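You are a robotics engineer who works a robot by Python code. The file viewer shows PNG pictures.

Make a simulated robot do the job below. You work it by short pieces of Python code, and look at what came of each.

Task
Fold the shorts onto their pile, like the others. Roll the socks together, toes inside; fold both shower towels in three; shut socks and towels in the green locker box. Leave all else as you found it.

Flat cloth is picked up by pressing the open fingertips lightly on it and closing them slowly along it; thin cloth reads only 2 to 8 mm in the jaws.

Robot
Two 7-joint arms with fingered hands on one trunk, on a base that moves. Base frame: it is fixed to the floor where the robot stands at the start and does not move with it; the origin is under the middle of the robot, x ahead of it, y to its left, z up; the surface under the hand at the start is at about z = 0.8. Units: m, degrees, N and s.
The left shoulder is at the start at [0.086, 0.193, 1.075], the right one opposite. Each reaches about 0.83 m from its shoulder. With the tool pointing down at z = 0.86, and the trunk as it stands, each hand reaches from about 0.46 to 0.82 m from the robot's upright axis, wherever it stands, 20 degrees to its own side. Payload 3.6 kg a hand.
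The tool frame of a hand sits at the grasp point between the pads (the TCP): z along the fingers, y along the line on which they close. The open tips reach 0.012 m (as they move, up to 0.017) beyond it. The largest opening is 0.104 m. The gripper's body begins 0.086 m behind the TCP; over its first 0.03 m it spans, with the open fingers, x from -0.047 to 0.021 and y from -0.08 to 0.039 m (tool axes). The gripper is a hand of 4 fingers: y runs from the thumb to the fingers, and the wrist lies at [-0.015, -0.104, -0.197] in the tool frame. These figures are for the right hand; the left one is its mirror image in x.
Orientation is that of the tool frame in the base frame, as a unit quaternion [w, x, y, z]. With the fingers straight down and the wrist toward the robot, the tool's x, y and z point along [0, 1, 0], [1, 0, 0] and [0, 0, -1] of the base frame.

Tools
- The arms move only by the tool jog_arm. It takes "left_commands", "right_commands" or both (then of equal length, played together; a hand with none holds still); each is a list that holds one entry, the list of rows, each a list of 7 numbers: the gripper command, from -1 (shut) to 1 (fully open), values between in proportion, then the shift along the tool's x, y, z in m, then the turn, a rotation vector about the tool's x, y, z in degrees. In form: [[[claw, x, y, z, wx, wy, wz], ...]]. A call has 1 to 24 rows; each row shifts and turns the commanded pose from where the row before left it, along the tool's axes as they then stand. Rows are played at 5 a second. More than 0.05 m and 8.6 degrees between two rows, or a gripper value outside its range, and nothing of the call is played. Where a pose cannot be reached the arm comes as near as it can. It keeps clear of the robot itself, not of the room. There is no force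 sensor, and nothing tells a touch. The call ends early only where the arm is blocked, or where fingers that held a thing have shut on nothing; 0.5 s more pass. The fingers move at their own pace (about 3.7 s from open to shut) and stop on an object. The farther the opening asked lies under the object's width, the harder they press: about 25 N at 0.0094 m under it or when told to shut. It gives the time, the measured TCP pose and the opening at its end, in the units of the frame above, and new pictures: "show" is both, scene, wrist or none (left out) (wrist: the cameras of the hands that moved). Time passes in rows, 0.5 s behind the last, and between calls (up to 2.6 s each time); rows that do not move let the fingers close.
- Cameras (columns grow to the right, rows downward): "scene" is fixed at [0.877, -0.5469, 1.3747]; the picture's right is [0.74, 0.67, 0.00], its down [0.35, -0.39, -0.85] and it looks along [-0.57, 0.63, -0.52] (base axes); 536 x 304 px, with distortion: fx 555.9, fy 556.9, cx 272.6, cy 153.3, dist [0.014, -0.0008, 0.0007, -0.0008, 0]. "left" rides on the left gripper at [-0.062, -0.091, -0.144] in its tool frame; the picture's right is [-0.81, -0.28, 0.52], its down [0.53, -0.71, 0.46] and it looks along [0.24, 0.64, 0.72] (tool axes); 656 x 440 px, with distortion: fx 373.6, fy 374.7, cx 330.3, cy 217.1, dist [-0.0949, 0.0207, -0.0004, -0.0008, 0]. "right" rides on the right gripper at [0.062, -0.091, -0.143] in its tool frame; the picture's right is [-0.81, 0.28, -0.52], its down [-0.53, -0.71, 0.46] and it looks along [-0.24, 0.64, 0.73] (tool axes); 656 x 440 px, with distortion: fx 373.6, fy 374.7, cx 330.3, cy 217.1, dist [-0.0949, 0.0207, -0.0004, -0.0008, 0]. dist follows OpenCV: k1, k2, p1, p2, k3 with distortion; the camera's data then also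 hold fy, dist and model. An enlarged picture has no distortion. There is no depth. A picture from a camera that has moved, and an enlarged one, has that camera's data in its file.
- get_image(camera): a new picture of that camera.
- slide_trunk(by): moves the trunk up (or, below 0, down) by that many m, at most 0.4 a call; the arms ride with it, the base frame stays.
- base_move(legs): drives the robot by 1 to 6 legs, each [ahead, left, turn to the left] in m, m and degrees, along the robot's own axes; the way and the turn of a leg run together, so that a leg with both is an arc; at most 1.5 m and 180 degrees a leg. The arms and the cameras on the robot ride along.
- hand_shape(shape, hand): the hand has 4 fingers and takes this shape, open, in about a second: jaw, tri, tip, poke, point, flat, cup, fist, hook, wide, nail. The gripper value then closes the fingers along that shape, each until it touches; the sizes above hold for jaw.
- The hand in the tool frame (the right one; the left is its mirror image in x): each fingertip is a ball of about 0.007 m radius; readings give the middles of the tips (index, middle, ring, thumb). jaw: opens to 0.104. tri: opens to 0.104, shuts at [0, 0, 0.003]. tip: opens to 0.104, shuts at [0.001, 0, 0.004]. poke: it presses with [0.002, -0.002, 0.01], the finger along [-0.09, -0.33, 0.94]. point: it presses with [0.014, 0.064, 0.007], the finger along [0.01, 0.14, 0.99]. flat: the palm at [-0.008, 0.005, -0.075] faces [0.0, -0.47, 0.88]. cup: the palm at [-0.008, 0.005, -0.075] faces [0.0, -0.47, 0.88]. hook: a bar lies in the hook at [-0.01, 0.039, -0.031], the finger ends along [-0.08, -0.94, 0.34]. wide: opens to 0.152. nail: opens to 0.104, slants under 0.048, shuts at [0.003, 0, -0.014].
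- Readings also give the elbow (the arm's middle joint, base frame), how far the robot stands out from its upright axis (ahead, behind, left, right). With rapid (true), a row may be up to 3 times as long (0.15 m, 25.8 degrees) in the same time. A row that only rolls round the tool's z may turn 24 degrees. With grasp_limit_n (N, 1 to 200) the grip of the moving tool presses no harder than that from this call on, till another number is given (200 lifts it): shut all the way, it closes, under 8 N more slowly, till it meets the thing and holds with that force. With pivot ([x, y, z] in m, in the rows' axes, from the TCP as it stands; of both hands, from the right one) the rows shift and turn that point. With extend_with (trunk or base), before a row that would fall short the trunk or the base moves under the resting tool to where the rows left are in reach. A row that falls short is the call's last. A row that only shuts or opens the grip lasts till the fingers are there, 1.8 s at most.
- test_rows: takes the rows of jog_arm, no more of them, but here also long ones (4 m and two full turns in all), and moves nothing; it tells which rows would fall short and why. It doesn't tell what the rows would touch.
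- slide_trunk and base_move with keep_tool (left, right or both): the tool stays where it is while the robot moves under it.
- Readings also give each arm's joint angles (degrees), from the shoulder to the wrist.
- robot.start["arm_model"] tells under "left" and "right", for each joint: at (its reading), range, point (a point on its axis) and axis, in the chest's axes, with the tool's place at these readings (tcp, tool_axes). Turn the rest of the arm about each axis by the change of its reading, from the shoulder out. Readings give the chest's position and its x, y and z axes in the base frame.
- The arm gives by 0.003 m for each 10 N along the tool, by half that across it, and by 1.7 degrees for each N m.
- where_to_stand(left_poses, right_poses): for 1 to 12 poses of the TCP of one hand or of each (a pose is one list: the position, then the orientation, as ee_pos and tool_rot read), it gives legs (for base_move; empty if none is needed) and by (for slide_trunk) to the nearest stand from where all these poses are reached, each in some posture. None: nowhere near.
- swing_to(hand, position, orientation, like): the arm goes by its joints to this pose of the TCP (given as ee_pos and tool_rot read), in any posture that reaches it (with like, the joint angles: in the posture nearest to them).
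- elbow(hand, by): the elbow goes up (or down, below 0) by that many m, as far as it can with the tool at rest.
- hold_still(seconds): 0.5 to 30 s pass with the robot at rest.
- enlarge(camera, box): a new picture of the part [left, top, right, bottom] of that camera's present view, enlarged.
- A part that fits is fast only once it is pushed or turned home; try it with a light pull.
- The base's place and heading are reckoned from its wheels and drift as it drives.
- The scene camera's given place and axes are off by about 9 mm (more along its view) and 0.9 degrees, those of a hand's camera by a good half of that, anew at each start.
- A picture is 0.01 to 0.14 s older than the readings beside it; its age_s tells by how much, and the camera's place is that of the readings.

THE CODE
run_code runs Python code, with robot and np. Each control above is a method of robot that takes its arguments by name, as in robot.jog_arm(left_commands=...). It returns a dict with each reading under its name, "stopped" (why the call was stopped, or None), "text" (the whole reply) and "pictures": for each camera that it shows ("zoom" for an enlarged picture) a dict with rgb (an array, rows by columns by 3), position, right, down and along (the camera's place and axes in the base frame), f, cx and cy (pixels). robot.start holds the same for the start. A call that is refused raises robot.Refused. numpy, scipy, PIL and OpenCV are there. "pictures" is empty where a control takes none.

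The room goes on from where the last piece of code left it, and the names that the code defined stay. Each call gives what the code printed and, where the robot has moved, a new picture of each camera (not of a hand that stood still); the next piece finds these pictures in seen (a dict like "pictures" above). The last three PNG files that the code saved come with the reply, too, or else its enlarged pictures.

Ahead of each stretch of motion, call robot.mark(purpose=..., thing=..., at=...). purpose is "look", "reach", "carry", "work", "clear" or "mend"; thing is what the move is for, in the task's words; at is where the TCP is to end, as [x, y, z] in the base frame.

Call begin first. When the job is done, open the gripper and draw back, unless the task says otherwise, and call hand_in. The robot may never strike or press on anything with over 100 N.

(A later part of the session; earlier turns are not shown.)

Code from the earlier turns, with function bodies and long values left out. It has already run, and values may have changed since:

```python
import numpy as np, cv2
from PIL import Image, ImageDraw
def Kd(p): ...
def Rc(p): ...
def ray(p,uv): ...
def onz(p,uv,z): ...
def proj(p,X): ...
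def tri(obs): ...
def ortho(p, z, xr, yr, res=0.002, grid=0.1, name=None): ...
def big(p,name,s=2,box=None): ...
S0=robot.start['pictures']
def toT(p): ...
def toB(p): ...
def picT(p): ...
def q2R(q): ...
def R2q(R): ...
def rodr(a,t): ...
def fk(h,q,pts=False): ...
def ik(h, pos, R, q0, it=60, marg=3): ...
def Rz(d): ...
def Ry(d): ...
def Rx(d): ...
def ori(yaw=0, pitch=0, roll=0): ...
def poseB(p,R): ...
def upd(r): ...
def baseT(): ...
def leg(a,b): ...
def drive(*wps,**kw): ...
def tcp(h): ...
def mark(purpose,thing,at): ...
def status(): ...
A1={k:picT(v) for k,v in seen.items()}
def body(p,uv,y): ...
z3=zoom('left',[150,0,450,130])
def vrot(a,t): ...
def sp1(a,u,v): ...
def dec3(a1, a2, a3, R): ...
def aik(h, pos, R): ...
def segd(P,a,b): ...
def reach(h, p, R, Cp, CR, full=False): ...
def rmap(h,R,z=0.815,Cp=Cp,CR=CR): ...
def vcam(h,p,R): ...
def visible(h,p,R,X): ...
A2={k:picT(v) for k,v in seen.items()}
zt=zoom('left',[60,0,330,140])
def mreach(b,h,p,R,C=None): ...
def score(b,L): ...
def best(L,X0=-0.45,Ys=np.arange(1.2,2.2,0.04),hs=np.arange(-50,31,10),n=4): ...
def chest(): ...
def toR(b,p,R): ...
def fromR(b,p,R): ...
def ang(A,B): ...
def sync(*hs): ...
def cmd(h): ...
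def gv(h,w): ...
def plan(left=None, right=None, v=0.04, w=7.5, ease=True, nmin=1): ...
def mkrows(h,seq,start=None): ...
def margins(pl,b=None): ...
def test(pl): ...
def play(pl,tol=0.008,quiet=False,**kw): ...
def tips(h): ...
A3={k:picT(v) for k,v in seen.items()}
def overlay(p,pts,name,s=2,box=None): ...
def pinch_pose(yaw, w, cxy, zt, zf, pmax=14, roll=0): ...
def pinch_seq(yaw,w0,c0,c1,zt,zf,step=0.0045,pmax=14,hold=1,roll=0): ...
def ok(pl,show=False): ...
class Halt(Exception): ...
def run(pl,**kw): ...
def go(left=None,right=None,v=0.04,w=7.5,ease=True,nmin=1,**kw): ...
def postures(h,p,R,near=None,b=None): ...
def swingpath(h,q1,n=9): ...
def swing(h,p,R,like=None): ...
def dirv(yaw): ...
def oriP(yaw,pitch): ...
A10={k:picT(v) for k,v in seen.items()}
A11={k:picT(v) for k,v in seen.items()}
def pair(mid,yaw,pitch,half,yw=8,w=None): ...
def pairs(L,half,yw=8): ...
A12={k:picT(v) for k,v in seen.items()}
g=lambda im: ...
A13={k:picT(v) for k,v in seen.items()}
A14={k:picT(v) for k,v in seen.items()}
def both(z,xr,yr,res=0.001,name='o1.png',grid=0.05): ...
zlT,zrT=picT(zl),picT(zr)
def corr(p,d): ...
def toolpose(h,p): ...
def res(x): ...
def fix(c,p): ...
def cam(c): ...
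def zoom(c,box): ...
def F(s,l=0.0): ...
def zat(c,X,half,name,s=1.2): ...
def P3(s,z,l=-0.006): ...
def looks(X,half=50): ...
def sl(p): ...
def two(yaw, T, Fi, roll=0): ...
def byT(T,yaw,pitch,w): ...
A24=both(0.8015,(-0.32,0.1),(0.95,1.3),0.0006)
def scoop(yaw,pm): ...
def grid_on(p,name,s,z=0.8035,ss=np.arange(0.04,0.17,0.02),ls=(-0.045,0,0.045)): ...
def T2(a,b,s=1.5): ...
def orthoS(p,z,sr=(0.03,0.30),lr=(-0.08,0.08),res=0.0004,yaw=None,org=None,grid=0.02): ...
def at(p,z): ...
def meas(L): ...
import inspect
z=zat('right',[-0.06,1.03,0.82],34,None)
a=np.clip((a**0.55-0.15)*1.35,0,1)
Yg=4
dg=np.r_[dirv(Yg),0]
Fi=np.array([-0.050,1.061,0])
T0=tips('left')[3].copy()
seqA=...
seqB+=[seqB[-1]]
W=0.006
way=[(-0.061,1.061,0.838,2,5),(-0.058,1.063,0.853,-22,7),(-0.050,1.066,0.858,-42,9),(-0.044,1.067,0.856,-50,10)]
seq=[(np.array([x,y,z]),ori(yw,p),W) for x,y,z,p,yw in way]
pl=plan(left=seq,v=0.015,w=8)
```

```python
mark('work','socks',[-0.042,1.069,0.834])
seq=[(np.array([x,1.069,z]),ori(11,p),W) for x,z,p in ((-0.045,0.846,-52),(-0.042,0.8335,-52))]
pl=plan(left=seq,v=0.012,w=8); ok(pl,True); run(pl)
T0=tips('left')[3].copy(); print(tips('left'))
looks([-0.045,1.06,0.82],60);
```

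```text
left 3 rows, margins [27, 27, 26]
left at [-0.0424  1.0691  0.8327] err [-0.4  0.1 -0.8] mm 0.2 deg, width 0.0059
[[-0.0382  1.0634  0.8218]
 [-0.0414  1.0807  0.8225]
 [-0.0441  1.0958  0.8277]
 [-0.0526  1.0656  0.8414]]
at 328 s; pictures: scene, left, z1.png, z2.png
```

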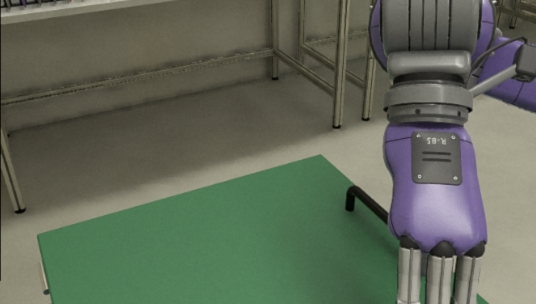

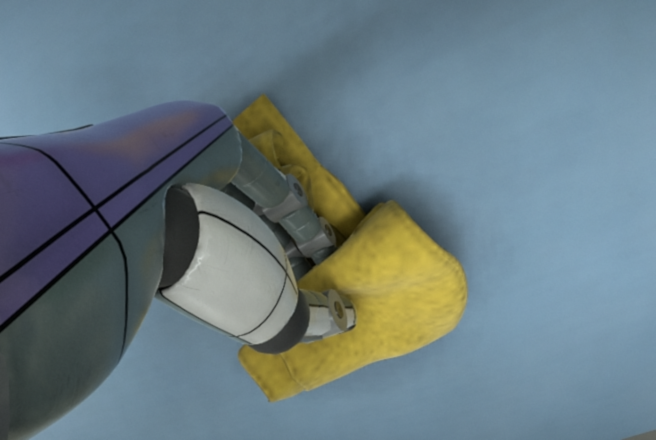

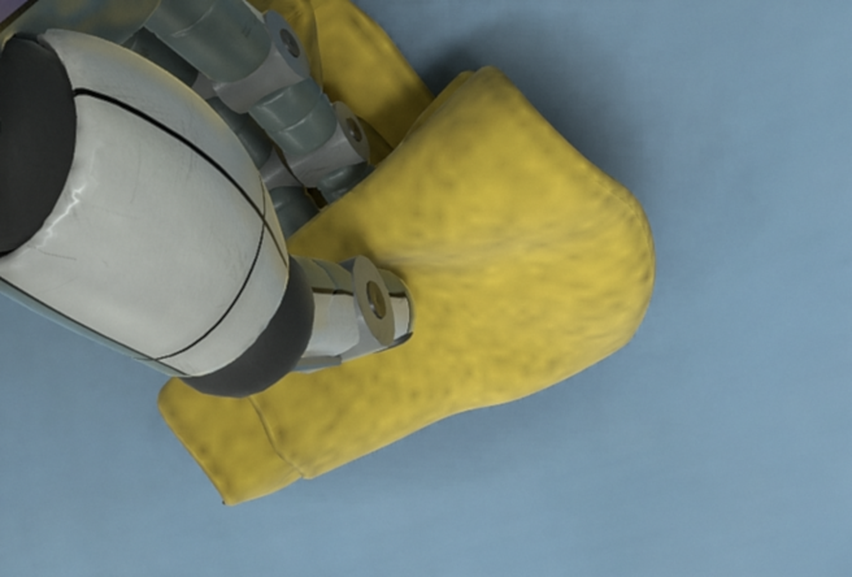

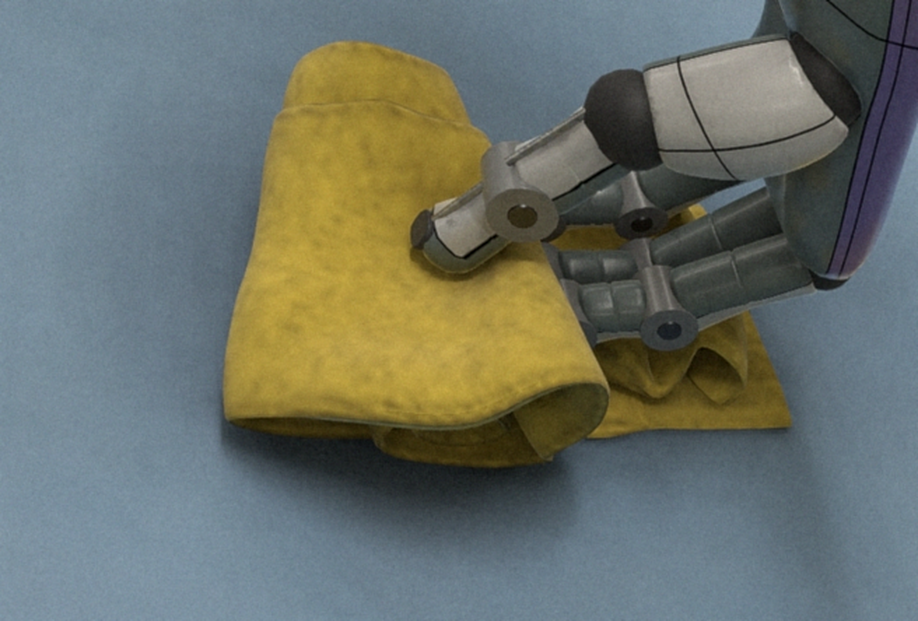

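```python
Yr=11; dr=np.r_[dirv(Yr),0]
seq=[two(Yr,at(T0+0.001*dr,0.8410),at(T0+0.028*dr,0.8225)),
     two(Yr,at(T0+0.003*dr,0.8370),at(T0+0.045*dr,0.8250)),
     two(Yr,at(T0+0.004*dr,0.8330),at(T0+0.054*dr,0.8350)),
     two(Yr,at(T0+0.004*dr,0.8315),at(T0+0.040*dr,0.8500))]
pl=plan(left=seq,v=0.01,w=7); ok(pl,True); run(pl)
print(tips('left'))
looks([-0.04,1.056,0.82],55);
zr=zat('right',[-0.04,1.06,0.81],85,None)
Image.fromarray(np.hstack([orthoS(cam('left'),0.812,sr=(-0.16,0.12),lr=(0.97,1.16),yaw=0,org=(0,0)),orthoS(zr,0.808,sr=(-0.16,0.12),lr=(0.97,1.16),yaw=0,org=(0,0))])).save('o1.png')
```

```text
left 13 rows, margins [28, 33, 37, 39, 38, 40, 41, 37, 32, 28, 24, 21, 20]
left at [-0.033   1.0691  0.8437] err [-0.3 -0.4 -0.2] mm 0.4 deg, width 0.025
[[-0.0154  1.0669  0.8496]
 [-0.017   1.0831  0.8508]
 [-0.024   1.0989  0.8512]
 [-0.044   1.0664  0.8348]]
at 332 s; pictures: scene, left, z1.png, z2.png, o1.png
```

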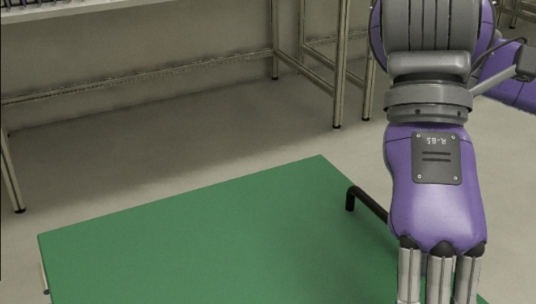

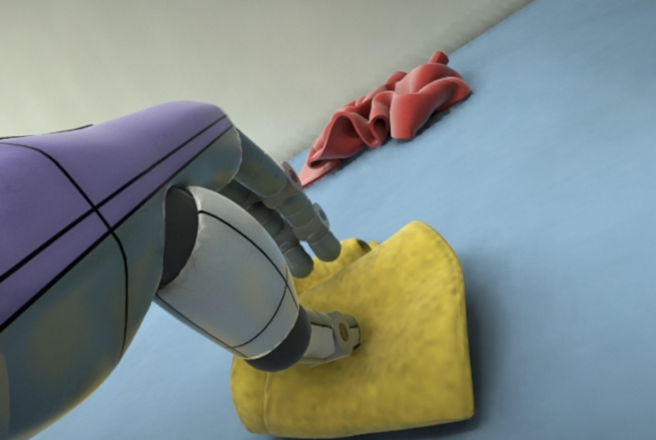

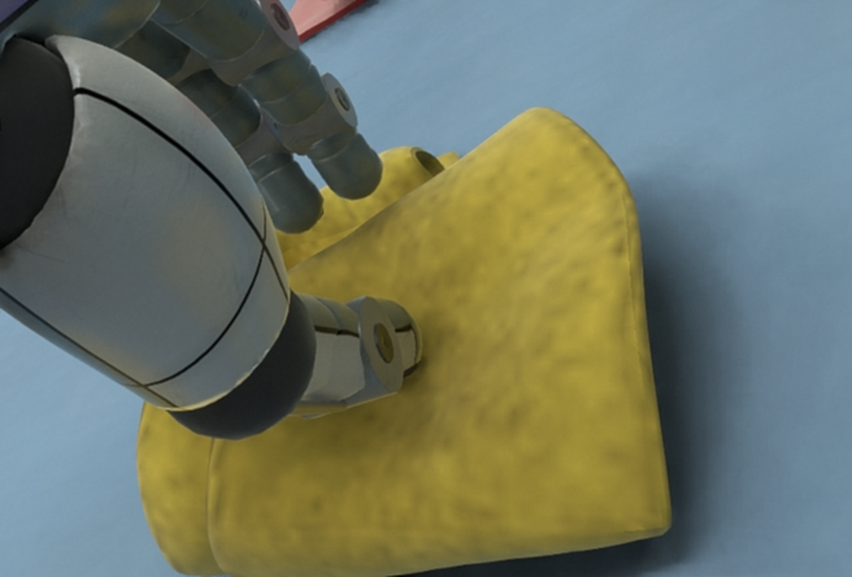

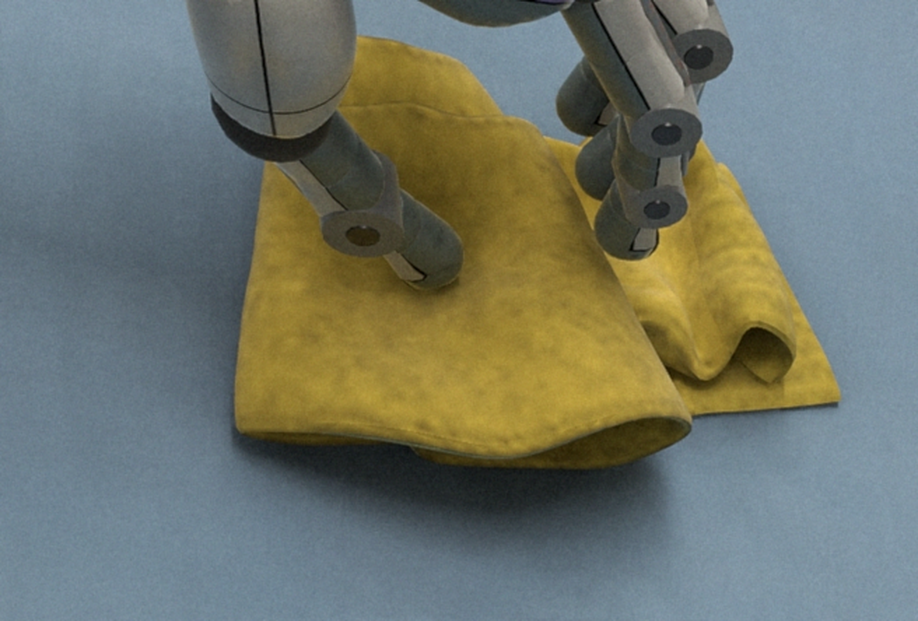

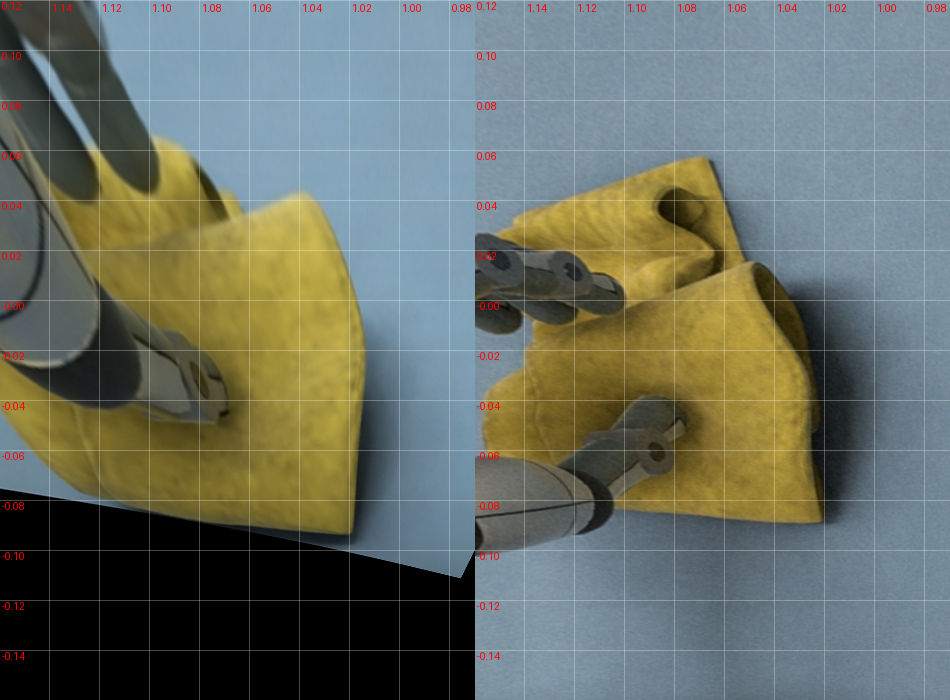

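```python
sync('left')
Yg=6; dg=np.r_[dirv(Yg),0]
Fi=np.array([-0.031,1.071,0])
T0=tips('left')[3].copy()
mark('reach','socks',at(Fi-0.013*dg,0.824))
seqA=[two(10,at(T0-0.002*dg,0.8335),at(Fi+0.006*dg,0.8420)),
     two(9,at(T0-0.003*dg,0.8360),at(Fi+0.001*dg,0.8330)),
     two(Yg,at(Fi-0.030*dg,0.8460),at(Fi,0.8300)),
     two(Yg,at(Fi-0.049*dg,0.8440),at(Fi,0.8295)),
     two(Yg,at(Fi-0.056*dg,0.8280),at(Fi,0.8290)),
     two(Yg,at(Fi-0.056*dg,0.8140),at(Fi,0.8288))]
pl=plan(left=seqA,v=0.012,w=8); ok(pl,True); run(pl)
print(tips('left'))
looks([-0.04,1.066,0.82],55);
```

```text
left 18 rows, margins [19, 19, 20, 20, 24, 28, 34, 39, 40, 37, 37, 39, 39, 37, 30, 24, 20, 18]
left at [-0.0598  1.0681  0.825 ] err [0.  0.1 0.1] mm 0.5 deg, width 0.0437
[[-0.0307  1.0652  0.8298]
 [-0.0321  1.0823  0.8287]
 [-0.0352  1.0983  0.8337]
 [-0.0876  1.0655  0.8135]]
at 336 s; pictures: scene, left, z1.png, z2.png
```

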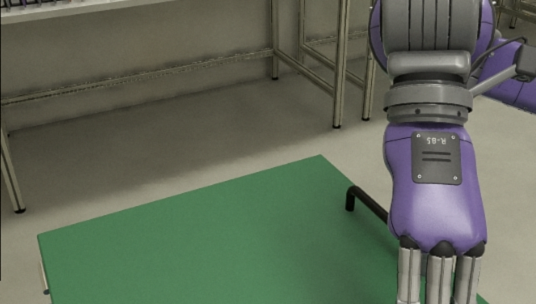

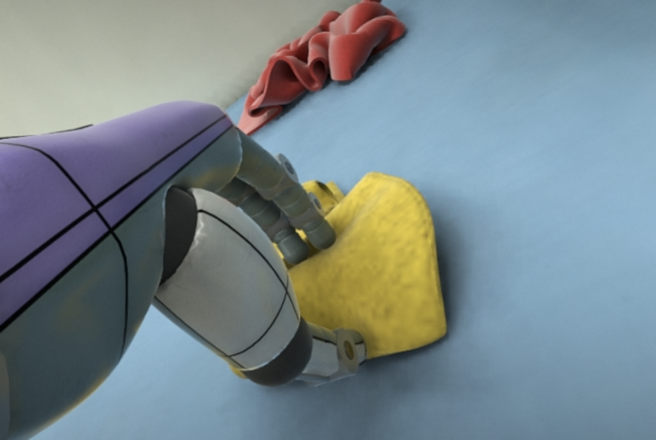

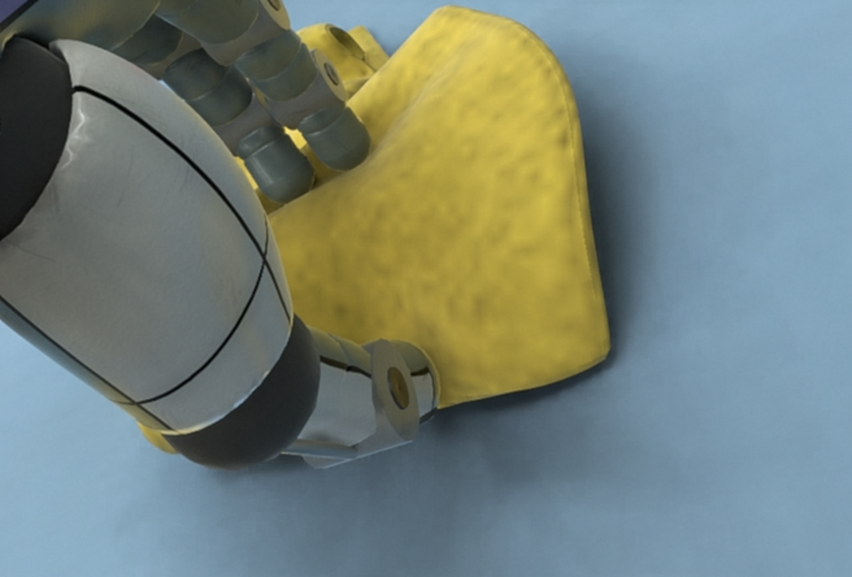

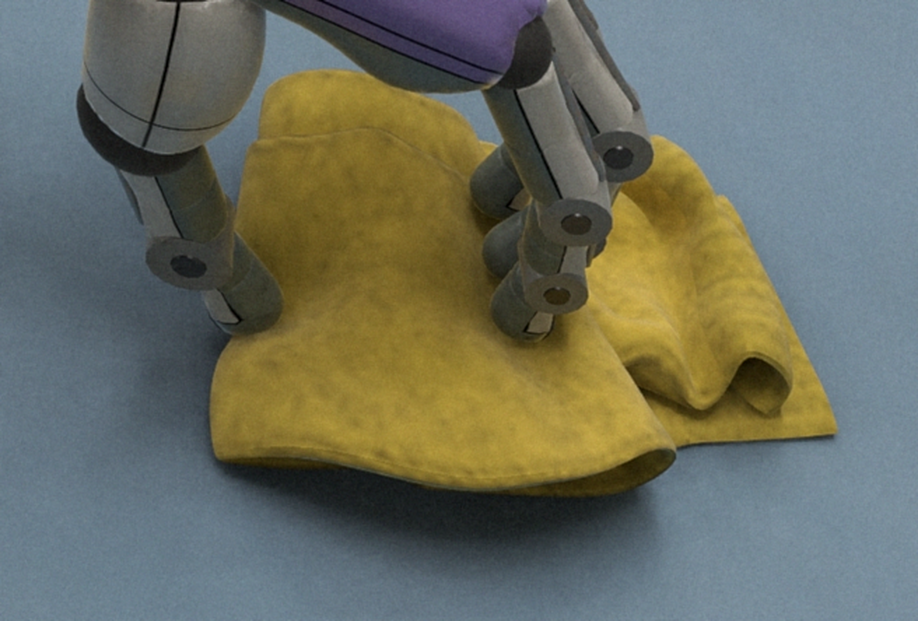

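```python
seqB=[two(Yg,at(Fi-r*dg,z),at(Fi,0.8285)) for r,z in ((0.048,0.8125),(0.040,0.8125),(0.032,0.8140),(0.025,0.8170),(0.021,0.8200))]
seqB+=[seqB[-1]]
run(plan(left=seqB,v=0.012,w=8,ease=False))
print(tips('left'))
W=0.008
mark('work','socks',[-0.004,1.086,0.838])
way=[(-0.041,1.071,0.840,8,8),(-0.038,1.074,0.856,-18,11),(-0.030,1.078,0.862,-40,15),(-0.018,1.082,0.855,-51,18),(-0.006,1.086,0.841,-51,19)]
seq=[(np.array([x,y,z]),ori(yw,p),W) for x,y,z,p,yw in way]
pl=plan(left=seq,v=0.015,w=8); ok(pl,True); run(pl)
print(tips('left'))
looks([-0.015,1.08,0.825],60);
```

```text
left at [-0.0428  1.0703  0.8276] err [0.2 0.6 0.1] mm 0.5 deg, width 0.0218
[[-0.0264  1.0664  0.8316]
 [-0.0274  1.0833  0.8326]
 [-0.0317  1.0997  0.8337]
 [-0.0544  1.0677  0.8206]]
left 12 rows, margins [20, 23, 27, 33, 38, 37, 36, 34, 33, 26, 22, 21]
left at [-0.0062  1.0867  0.8406] err [-0.2  0.7 -0.4] mm 0.5 deg, width 0.0097
[[-0.0003  1.0825  0.8297]
 [-0.0061  1.0988  0.8303]
 [-0.0119  1.1126  0.8351]
 [-0.016   1.0831  0.8491]]
at 341 s; pictures: scene, left, z1.png, z2.png
```

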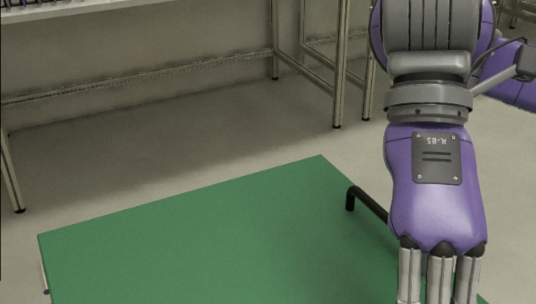

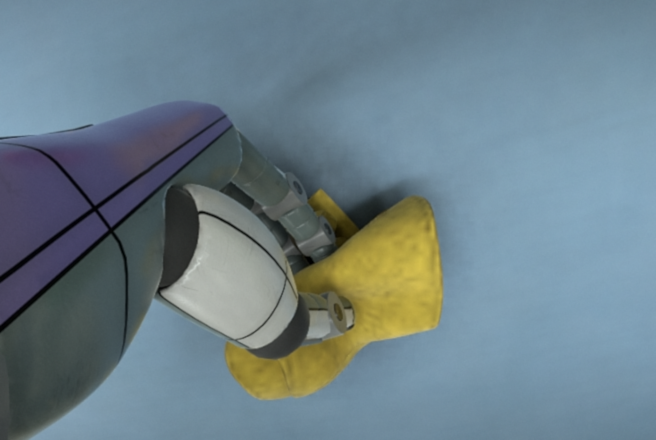

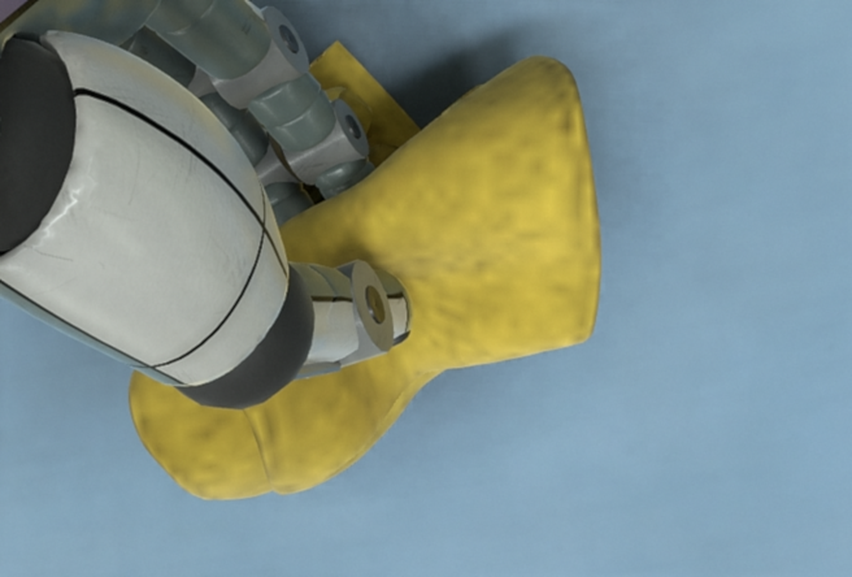

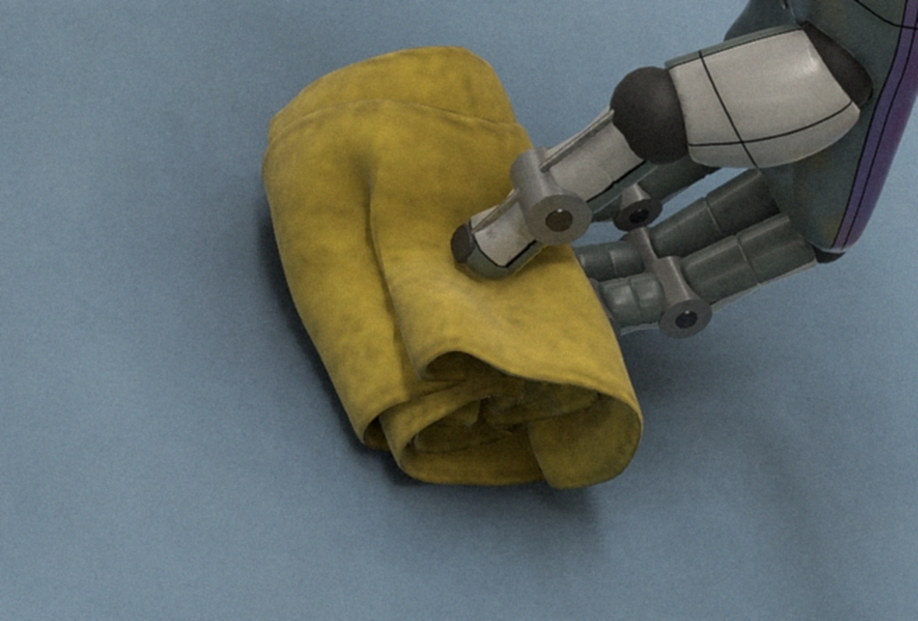

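```python
run(plan(left=[(np.array([0.006,1.090,0.8365]),ori(19,-51),W)],v=0.01,w=8))
T0=tips('left')[3].copy()
Yr=19; dr=np.r_[dirv(Yr),0]
seq=[two(Yr,at(T0+0.001*dr,0.8440),at(T0+0.030*dr,0.8240)),
     two(Yr,at(T0+0.003*dr,0.8400),at(T0+0.048*dr,0.8250)),
     two(Yr,at(T0+0.004*dr,0.8360),at(T0+0.062*dr,0.8340))]
pl=plan(left=seq,v=0.01,w=7); ok(pl,True); run(pl)
mark('clear','socks',at(T0+0.02*dr,0.90))
seq=[two(Yr,at(T0+0.004*dr,0.8560),at(T0+0.066*dr,0.8600)),two(Yr,at(T0-0.010*dr,0.90),at(T0+0.056*dr,0.903))]
pl=plan(left=seq,v=0.02,w=7); ok(pl,True); run(pl)
print(tips('left'))
looks([0.0,1.085,0.82],50);
zr=zat('right',[-0.0,1.08,0.81],85,None)
Image.fromarray(np.hstack([orthoS(cam('left'),0.815,sr=(-0.1,0.12),lr=(0.99,1.18),yaw=0,org=(0,0)),orthoS(zr,0.815,sr=(-0.1,0.12),lr=(0.99,1.18),yaw=0,org=(0,0))])).save('o1.png')
```

```text
left 3 rows, margins [19, -99, -99]
TEST: left hand would fall short: row 3 (row 3: the arm is stretched; short by 0.005 m and 0.0 degrees; the last pose is in reach with the trunk moved by -0.05 m; with extend_with the robot looks for a place from which the rows are in reach)
left fingertips at the last pose, as now bent (base frame): [[1.017, -0.382, 0.825], [1.034, -0.383, 0.826], [1.05, -0.383, 0.83], [1.023, -0.368, 0.845]]
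Traceback (most recent call last):
  File "code151", line 1, in <module>
    run(plan(left=[(np.array([0.006,1.090,0.8365]),ori(19,-51),W)],v=0.01,w=8))
    ~~~^^^^^^^^^^^^^^^^^^^^^^^^^^^^^^^^^^^^^^^^^^^^^^^^^^^^^^^^^^^^^^^^^^^^^^^^
Halt: not in reach; nothing moved
at 341 s; pictures: scene
```

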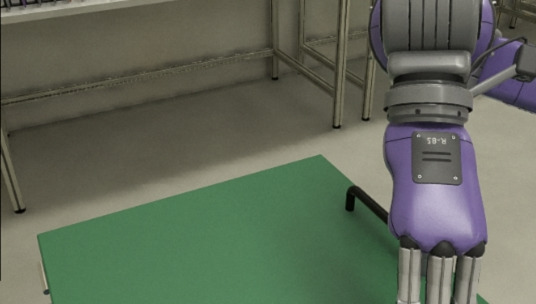

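```python
T0=tips('left')[3].copy()
Yr=19; dr=np.r_[dirv(Yr),0]
seq=[two(Yr,at(T0+0.001*dr,0.8465),at(T0+0.028*dr,0.8260)),
     two(Yr,at(T0+0.006*dr,0.8420),at(T0+0.048*dr,0.8250)),
     two(Yr,at(T0+0.012*dr,0.8370),at(T0+0.068*dr,0.8330))]
pl=plan(left=seq,v=0.01,w=7); ok(pl,True); run(pl)
mark('clear','socks',at(T0+0.03*dr,0.90))
seq=[two(Yr,at(T0+0.012*dr,0.8560),at(T0+0.072*dr,0.8580)),two(Yr,at(T0-0.005*dr,0.90),at(T0+0.061*dr,0.903))]
pl=plan(left=seq,v=0.02,w=7); ok(pl,True); run(pl)
print(tips('left'))
looks([0.0,1.085,0.82],50);
zr=zat('right',[-0.0,1.08,0.81],85,None)
Image.fromarray(np.hstack([orthoS(cam('left'),0.815,sr=(-0.1,0.12),lr=(0.99,1.18),yaw=0,org=(0,0)),orthoS(zr,0.815,sr=(-0.1,0.12),lr=(0.99,1.18),yaw=0,org=(0,0))])).save('o1.png')
```

```text
left 8 rows, margins [25, 31, 35, 37, 40, 39, 40, 40]
left at [0.0218 1.0972 0.8384] err [-0.1  1.  -0.2] mm 0.3 deg, width 0.0452
left 5 rows, margins [39, 38, 37, 35, 35]
left at [0.0106 1.0923 0.9046] err [ 0.4  0.1 -0.5] mm 0.3 deg, width 0.0515
[[ 0.044   1.0973  0.9028]
 [ 0.039   1.1133  0.9024]
 [ 0.0337  1.13    0.9066]
 [-0.0209  1.0815  0.8998]]
at 346 s; pictures: scene, left, z1.png, z2.png, o1.png
```

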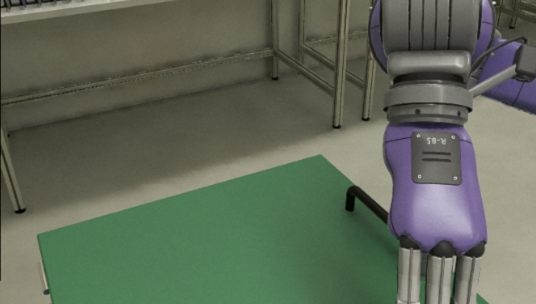

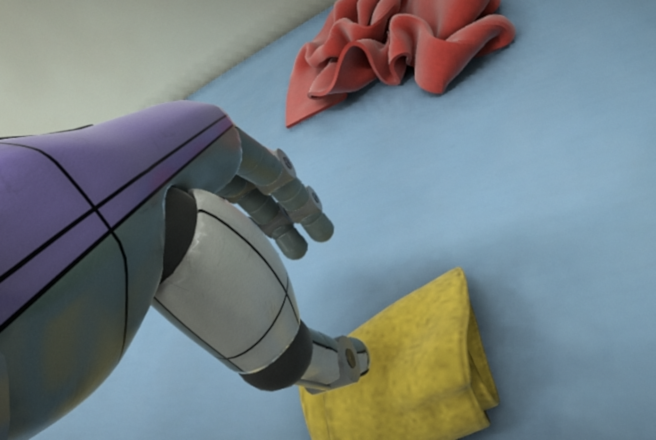

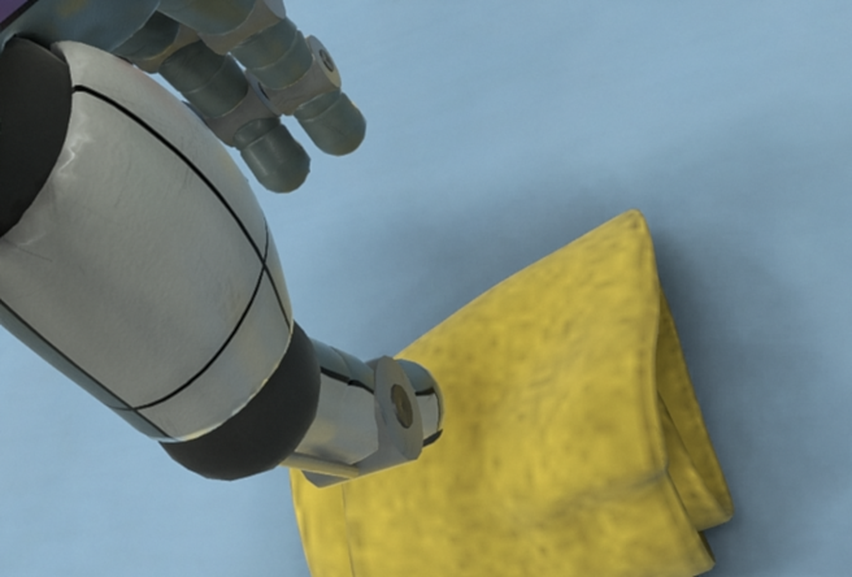

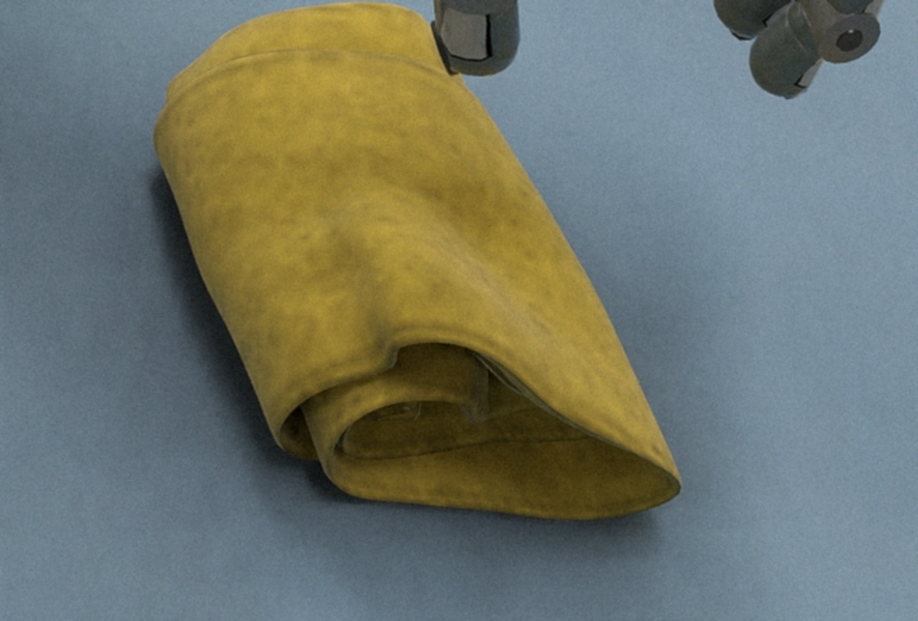

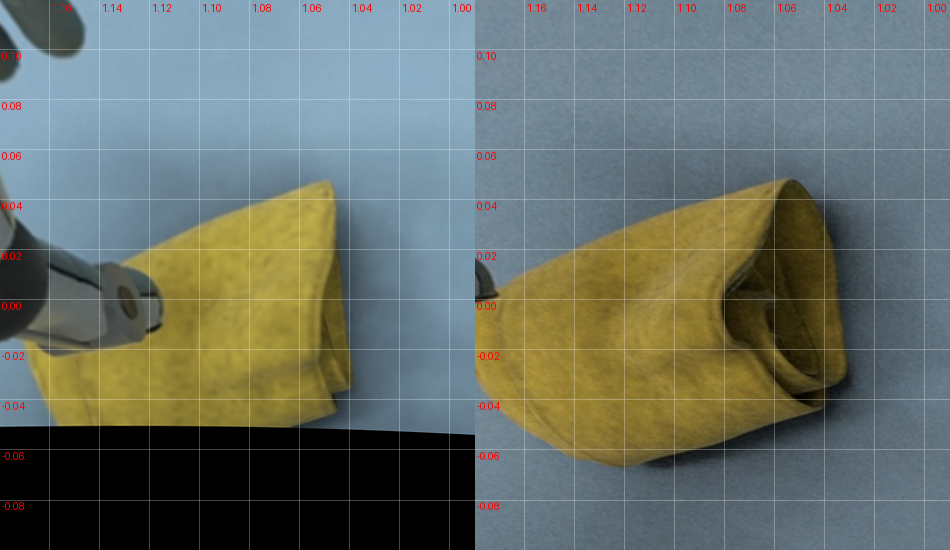

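```python
ims=[]
for P_ in (A2['left'],A3['left'],A13['left'],A12['left']):
    ims.append(P_['rgb'])
Image.fromarray(np.vstack([np.hstack(ims[:2]),np.hstack(ims[2:])])).save('a.png')
big(zt,'b.png',1.6)
big(zlT,'z1.png',1.5)
status()
```

```text
t 345.0 base [-0.5562  0.9331 13.9   ] chest [-0.4916  0.9495  1.0864] trunk [-0.306, 0.231]
left [0.0106 1.0923 0.9046] z [ 0.0558  0.022  -0.9982] y [0.9427 0.3282 0.0599] w 0.0515 q [144.2, 21.5, -111.3, 101.6, 63.8, -70.9, 92.9] elb [-0.2663  1.2961  1.169 ]
right [-0.0344  0.7547  1.0404] z [-0.0003 -0.0028 -1.    ] y [ 0.538   0.8429 -0.0025] w 0.0593 q [145.0, 79.1, -82.8, 107.7, 110.2, -78.7, -10.9] elb [-0.2786  0.4935  1.11  ]
at 346 s; pictures: a.png, b.png, z1.png
```

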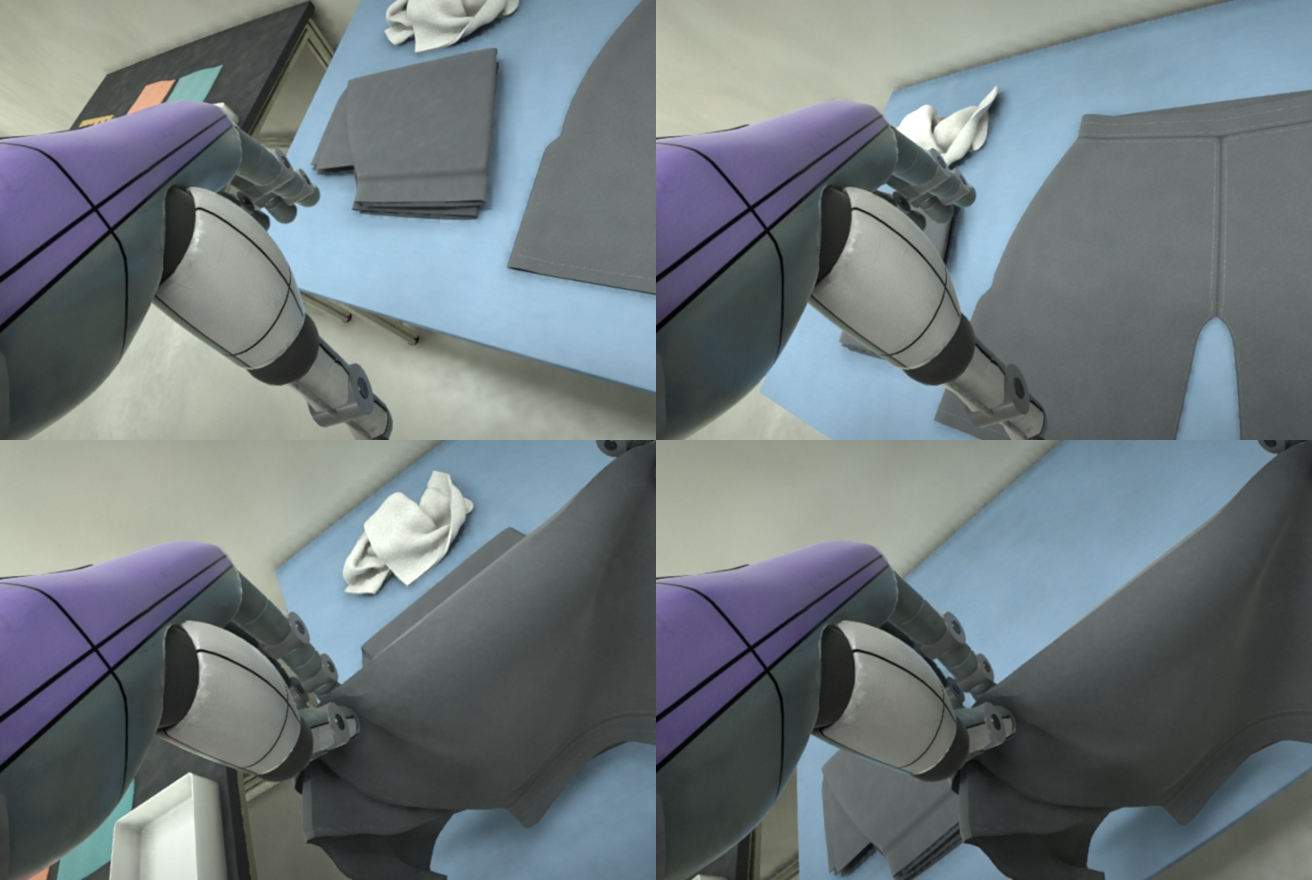

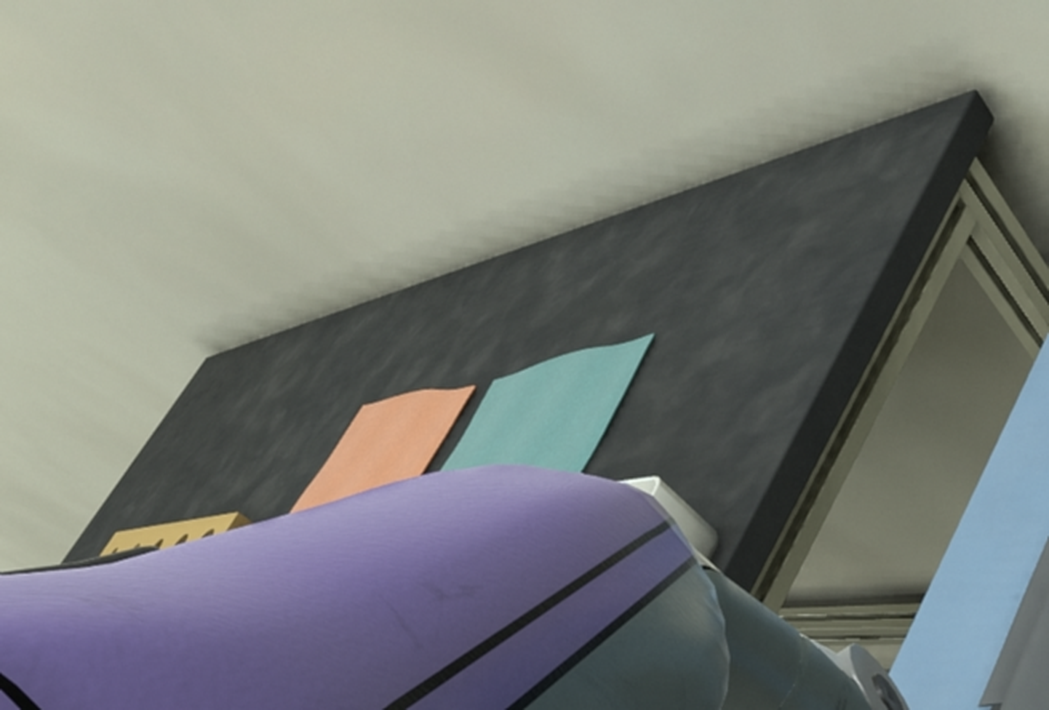

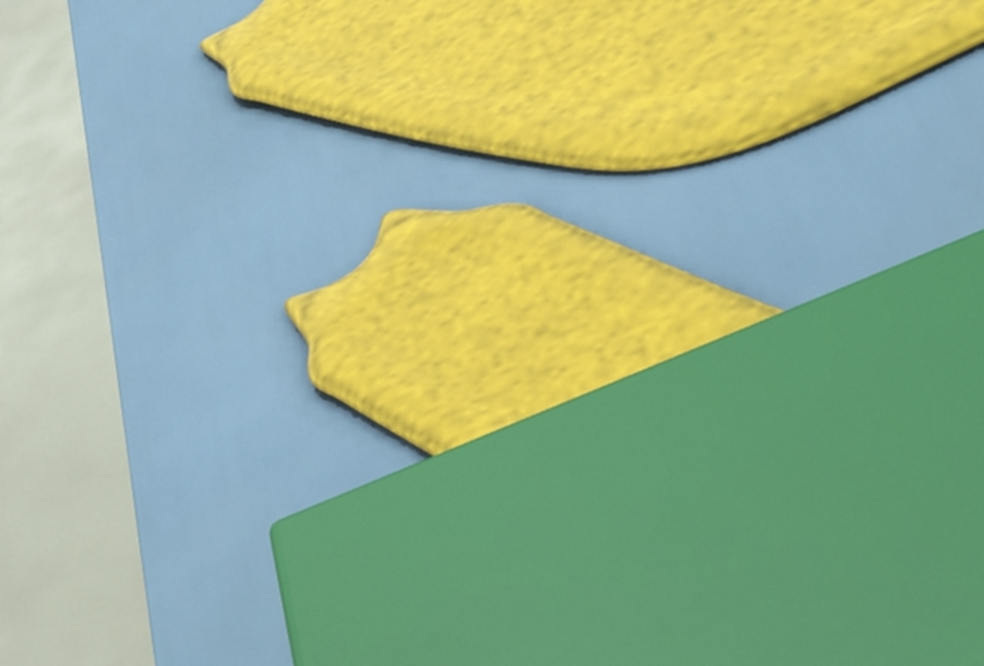

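```python
Image.fromarray(np.hstack([ortho(p,0.80,(-0.4,0.7),(2.3,4.3),0.003,0.1) for p in (zt,A13['left'])])).save('o1.png')
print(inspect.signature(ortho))
# other stored views
cands=[A1['left'],A1['right'],A14['left'],A11['left'],A10['left'],S0['left']]
Image.fromarray(np.vstack([np.hstack([c['rgb'] for c in cands[:2]]),np.hstack([c['rgb'] for c in cands[2:4]])])).save('a.png')
big(z3,'b.png',1.5)
```

```text
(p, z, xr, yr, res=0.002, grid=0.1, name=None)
at 346 s; pictures: o1.png, a.png, b.png
```

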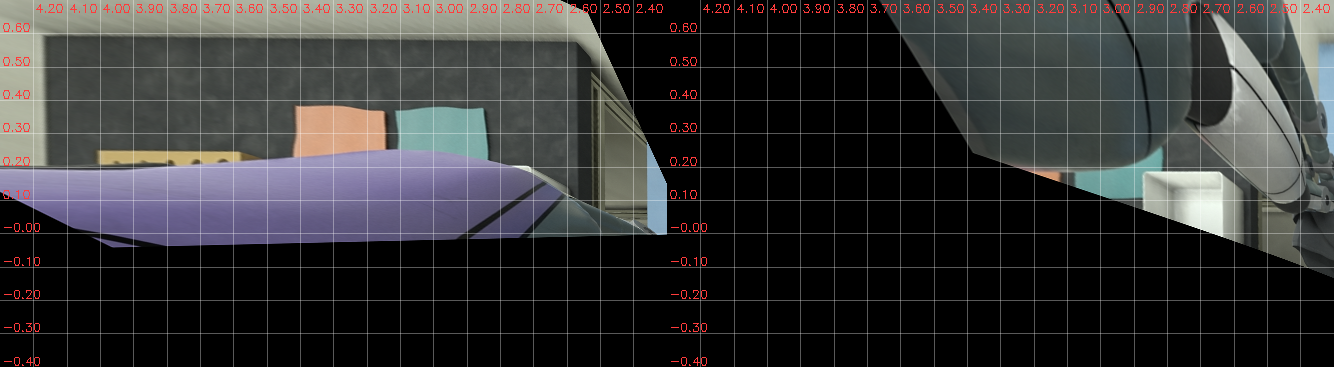

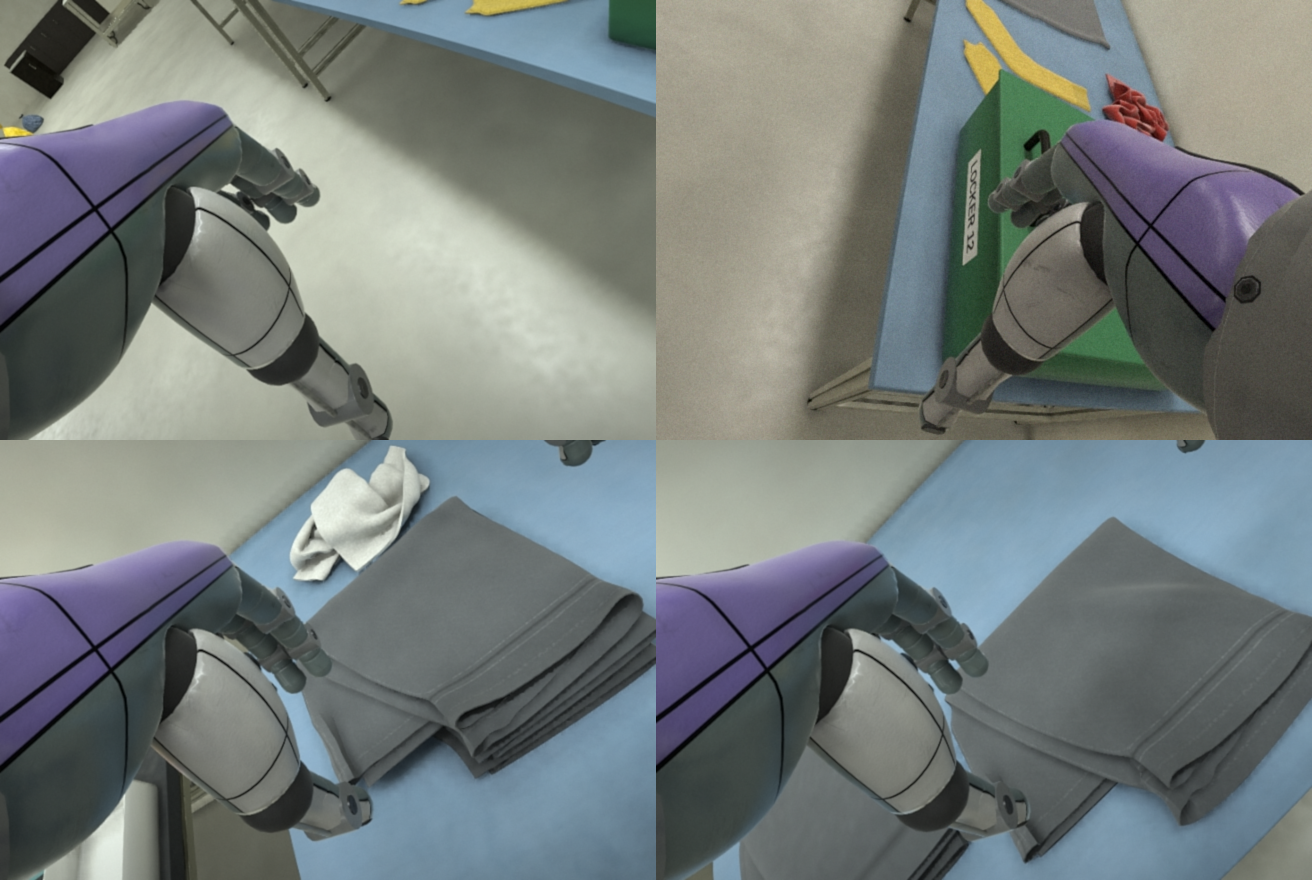

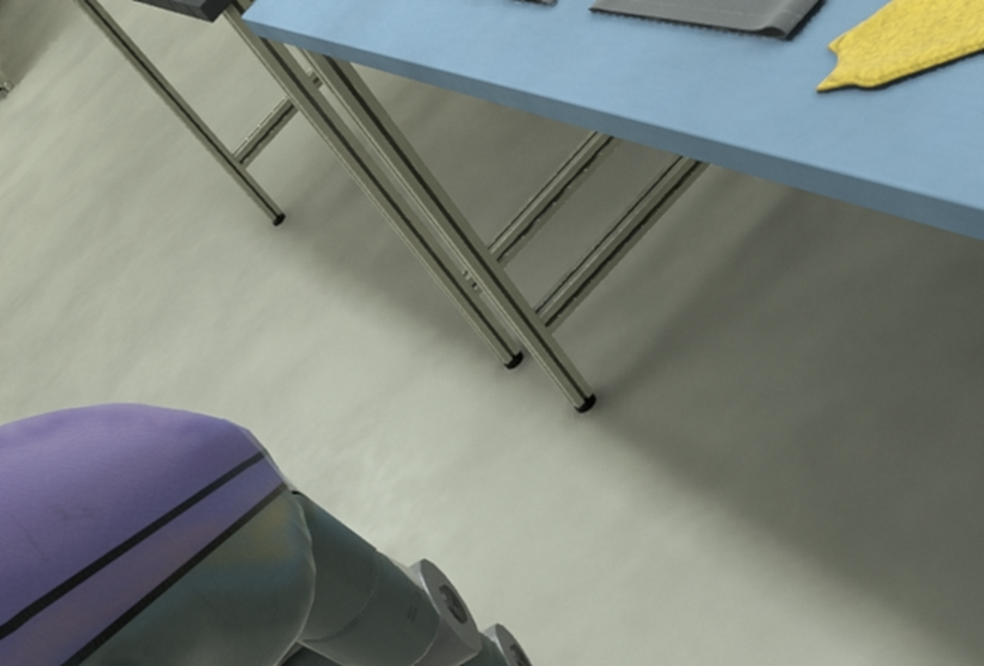

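```python
def rob(a,l,z,b=None):
    X0,Y0,h=baseT() if b is None else b
    return np.r_[np.array([X0,Y0])+a*dirv(h)+l*dirv(h+90),z]
sync('left','right')
h0=baseT()[2]
mark('reach','shower towels',[-0.16,3.28,1.08])
pl=plan(left=[(rob(0.53,0.05,1.0),ori(h0+3,-3),0.06),(rob(0.46,0.15,1.08),ori(h0,-10),0.06)],
        right=[(rob(0.485,-0.24,1.06),ori(h0+20,-5),0.06),(rob(0.46,-0.15,1.08),ori(h0,-10),0.06)],v=0.045,w=8)
ok(pl,True); run(pl)
status()
```

```text
left 8 rows, margins [33, 30, 27, 24, 21, 19, 17, 16]
right 8 rows, margins [35, 34, 33, 32, 28, 23, 19, 16]
left at [-0.1462  1.1887  1.0801] err [-0.5 -0.5  0.1] mm 0.4 deg, width 0.0589
right at [-0.0738  0.898   1.0805] err [-0.2  0.1  0.5] mm 0.2 deg, width 0.0593
t 347.8 base [-0.5562  0.9331 13.9   ] chest [-0.4917  0.9496  1.0874] trunk [-0.306, 0.231]
left [-0.1462  1.1887  1.0801] z [-0.1625 -0.0409 -0.9859] y [ 0.9579  0.2329 -0.1676] w 0.0589 q [154.3, 49.5, -84.0, 114.2, 95.2, -96.6, 64.9] elb [-0.3878  1.3987  1.192 ]
right [-0.0738  0.898   1.0805] z [-0.1675 -0.0448 -0.9849] y [ 0.9561  0.2363 -0.1734] w 0.0593 q [154.5, 49.4, -84.3, 113.7, 95.4, -96.9, 64.6] elb [-0.1901  0.6012  1.193 ]
at 348 s; pictures: scene, right, left
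```

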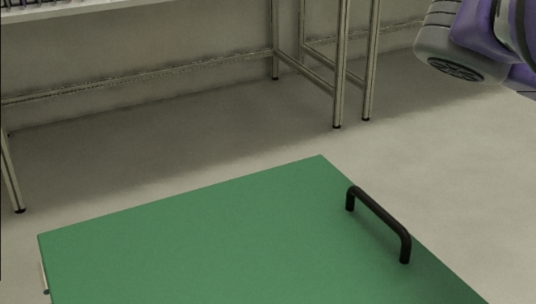

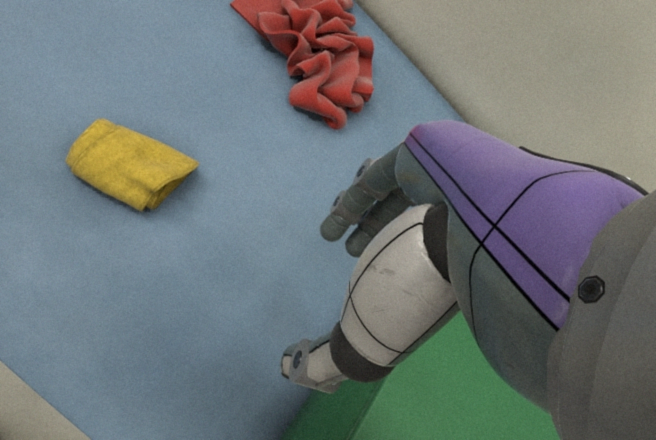

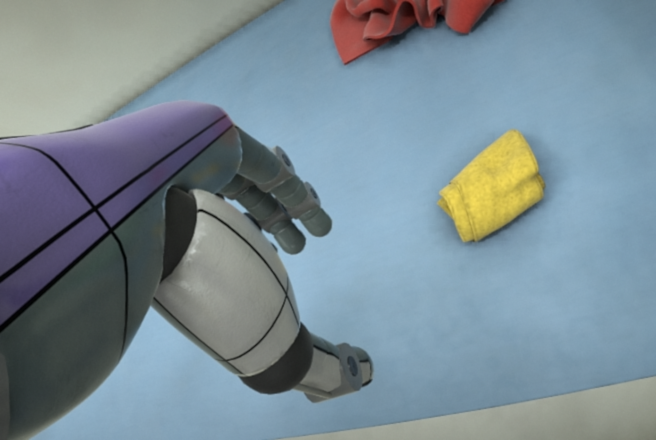

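```python
REF={h:cam(h) for h in ('left','right','scene')}
zs1=zoom('scene',[300,140,460,290]); big(zs1,'a.png',2)
zs2=zoom('scene',[0,200,160,304]); big(zs2,'b.png',2)
S=REF['scene']
for z in (0.93,0.94):
    print(z,[np.round(onz(S,uv,z),3).tolist() for uv in ((321,155),(38,235),(350,209),(404,262),(47,300),(445,270))])
Image.fromarray(np.vstack([np.hstack([S0['right']['rgb'],S0['left']['rgb']]),np.hstack([A24['right']['rgb'],A24['left']['rgb']])])).save('z1.png')
```

```text
0.93 [[-0.188, 0.405, 0.93], [0.221, 0.402, 0.93], [-0.15, 0.538, 0.93], [-0.148, 0.652, 0.93], [0.228, 0.52, 0.93], [-0.181, 0.684, 0.93]]
0.94 [[-0.179, 0.419, 0.94], [0.221, 0.416, 0.94], [-0.142, 0.549, 0.94], [-0.14, 0.66, 0.94], [0.228, 0.531, 0.94], [-0.172, 0.691, 0.94]]
at 348 s; pictures: a.png, b.png, z1.png
```

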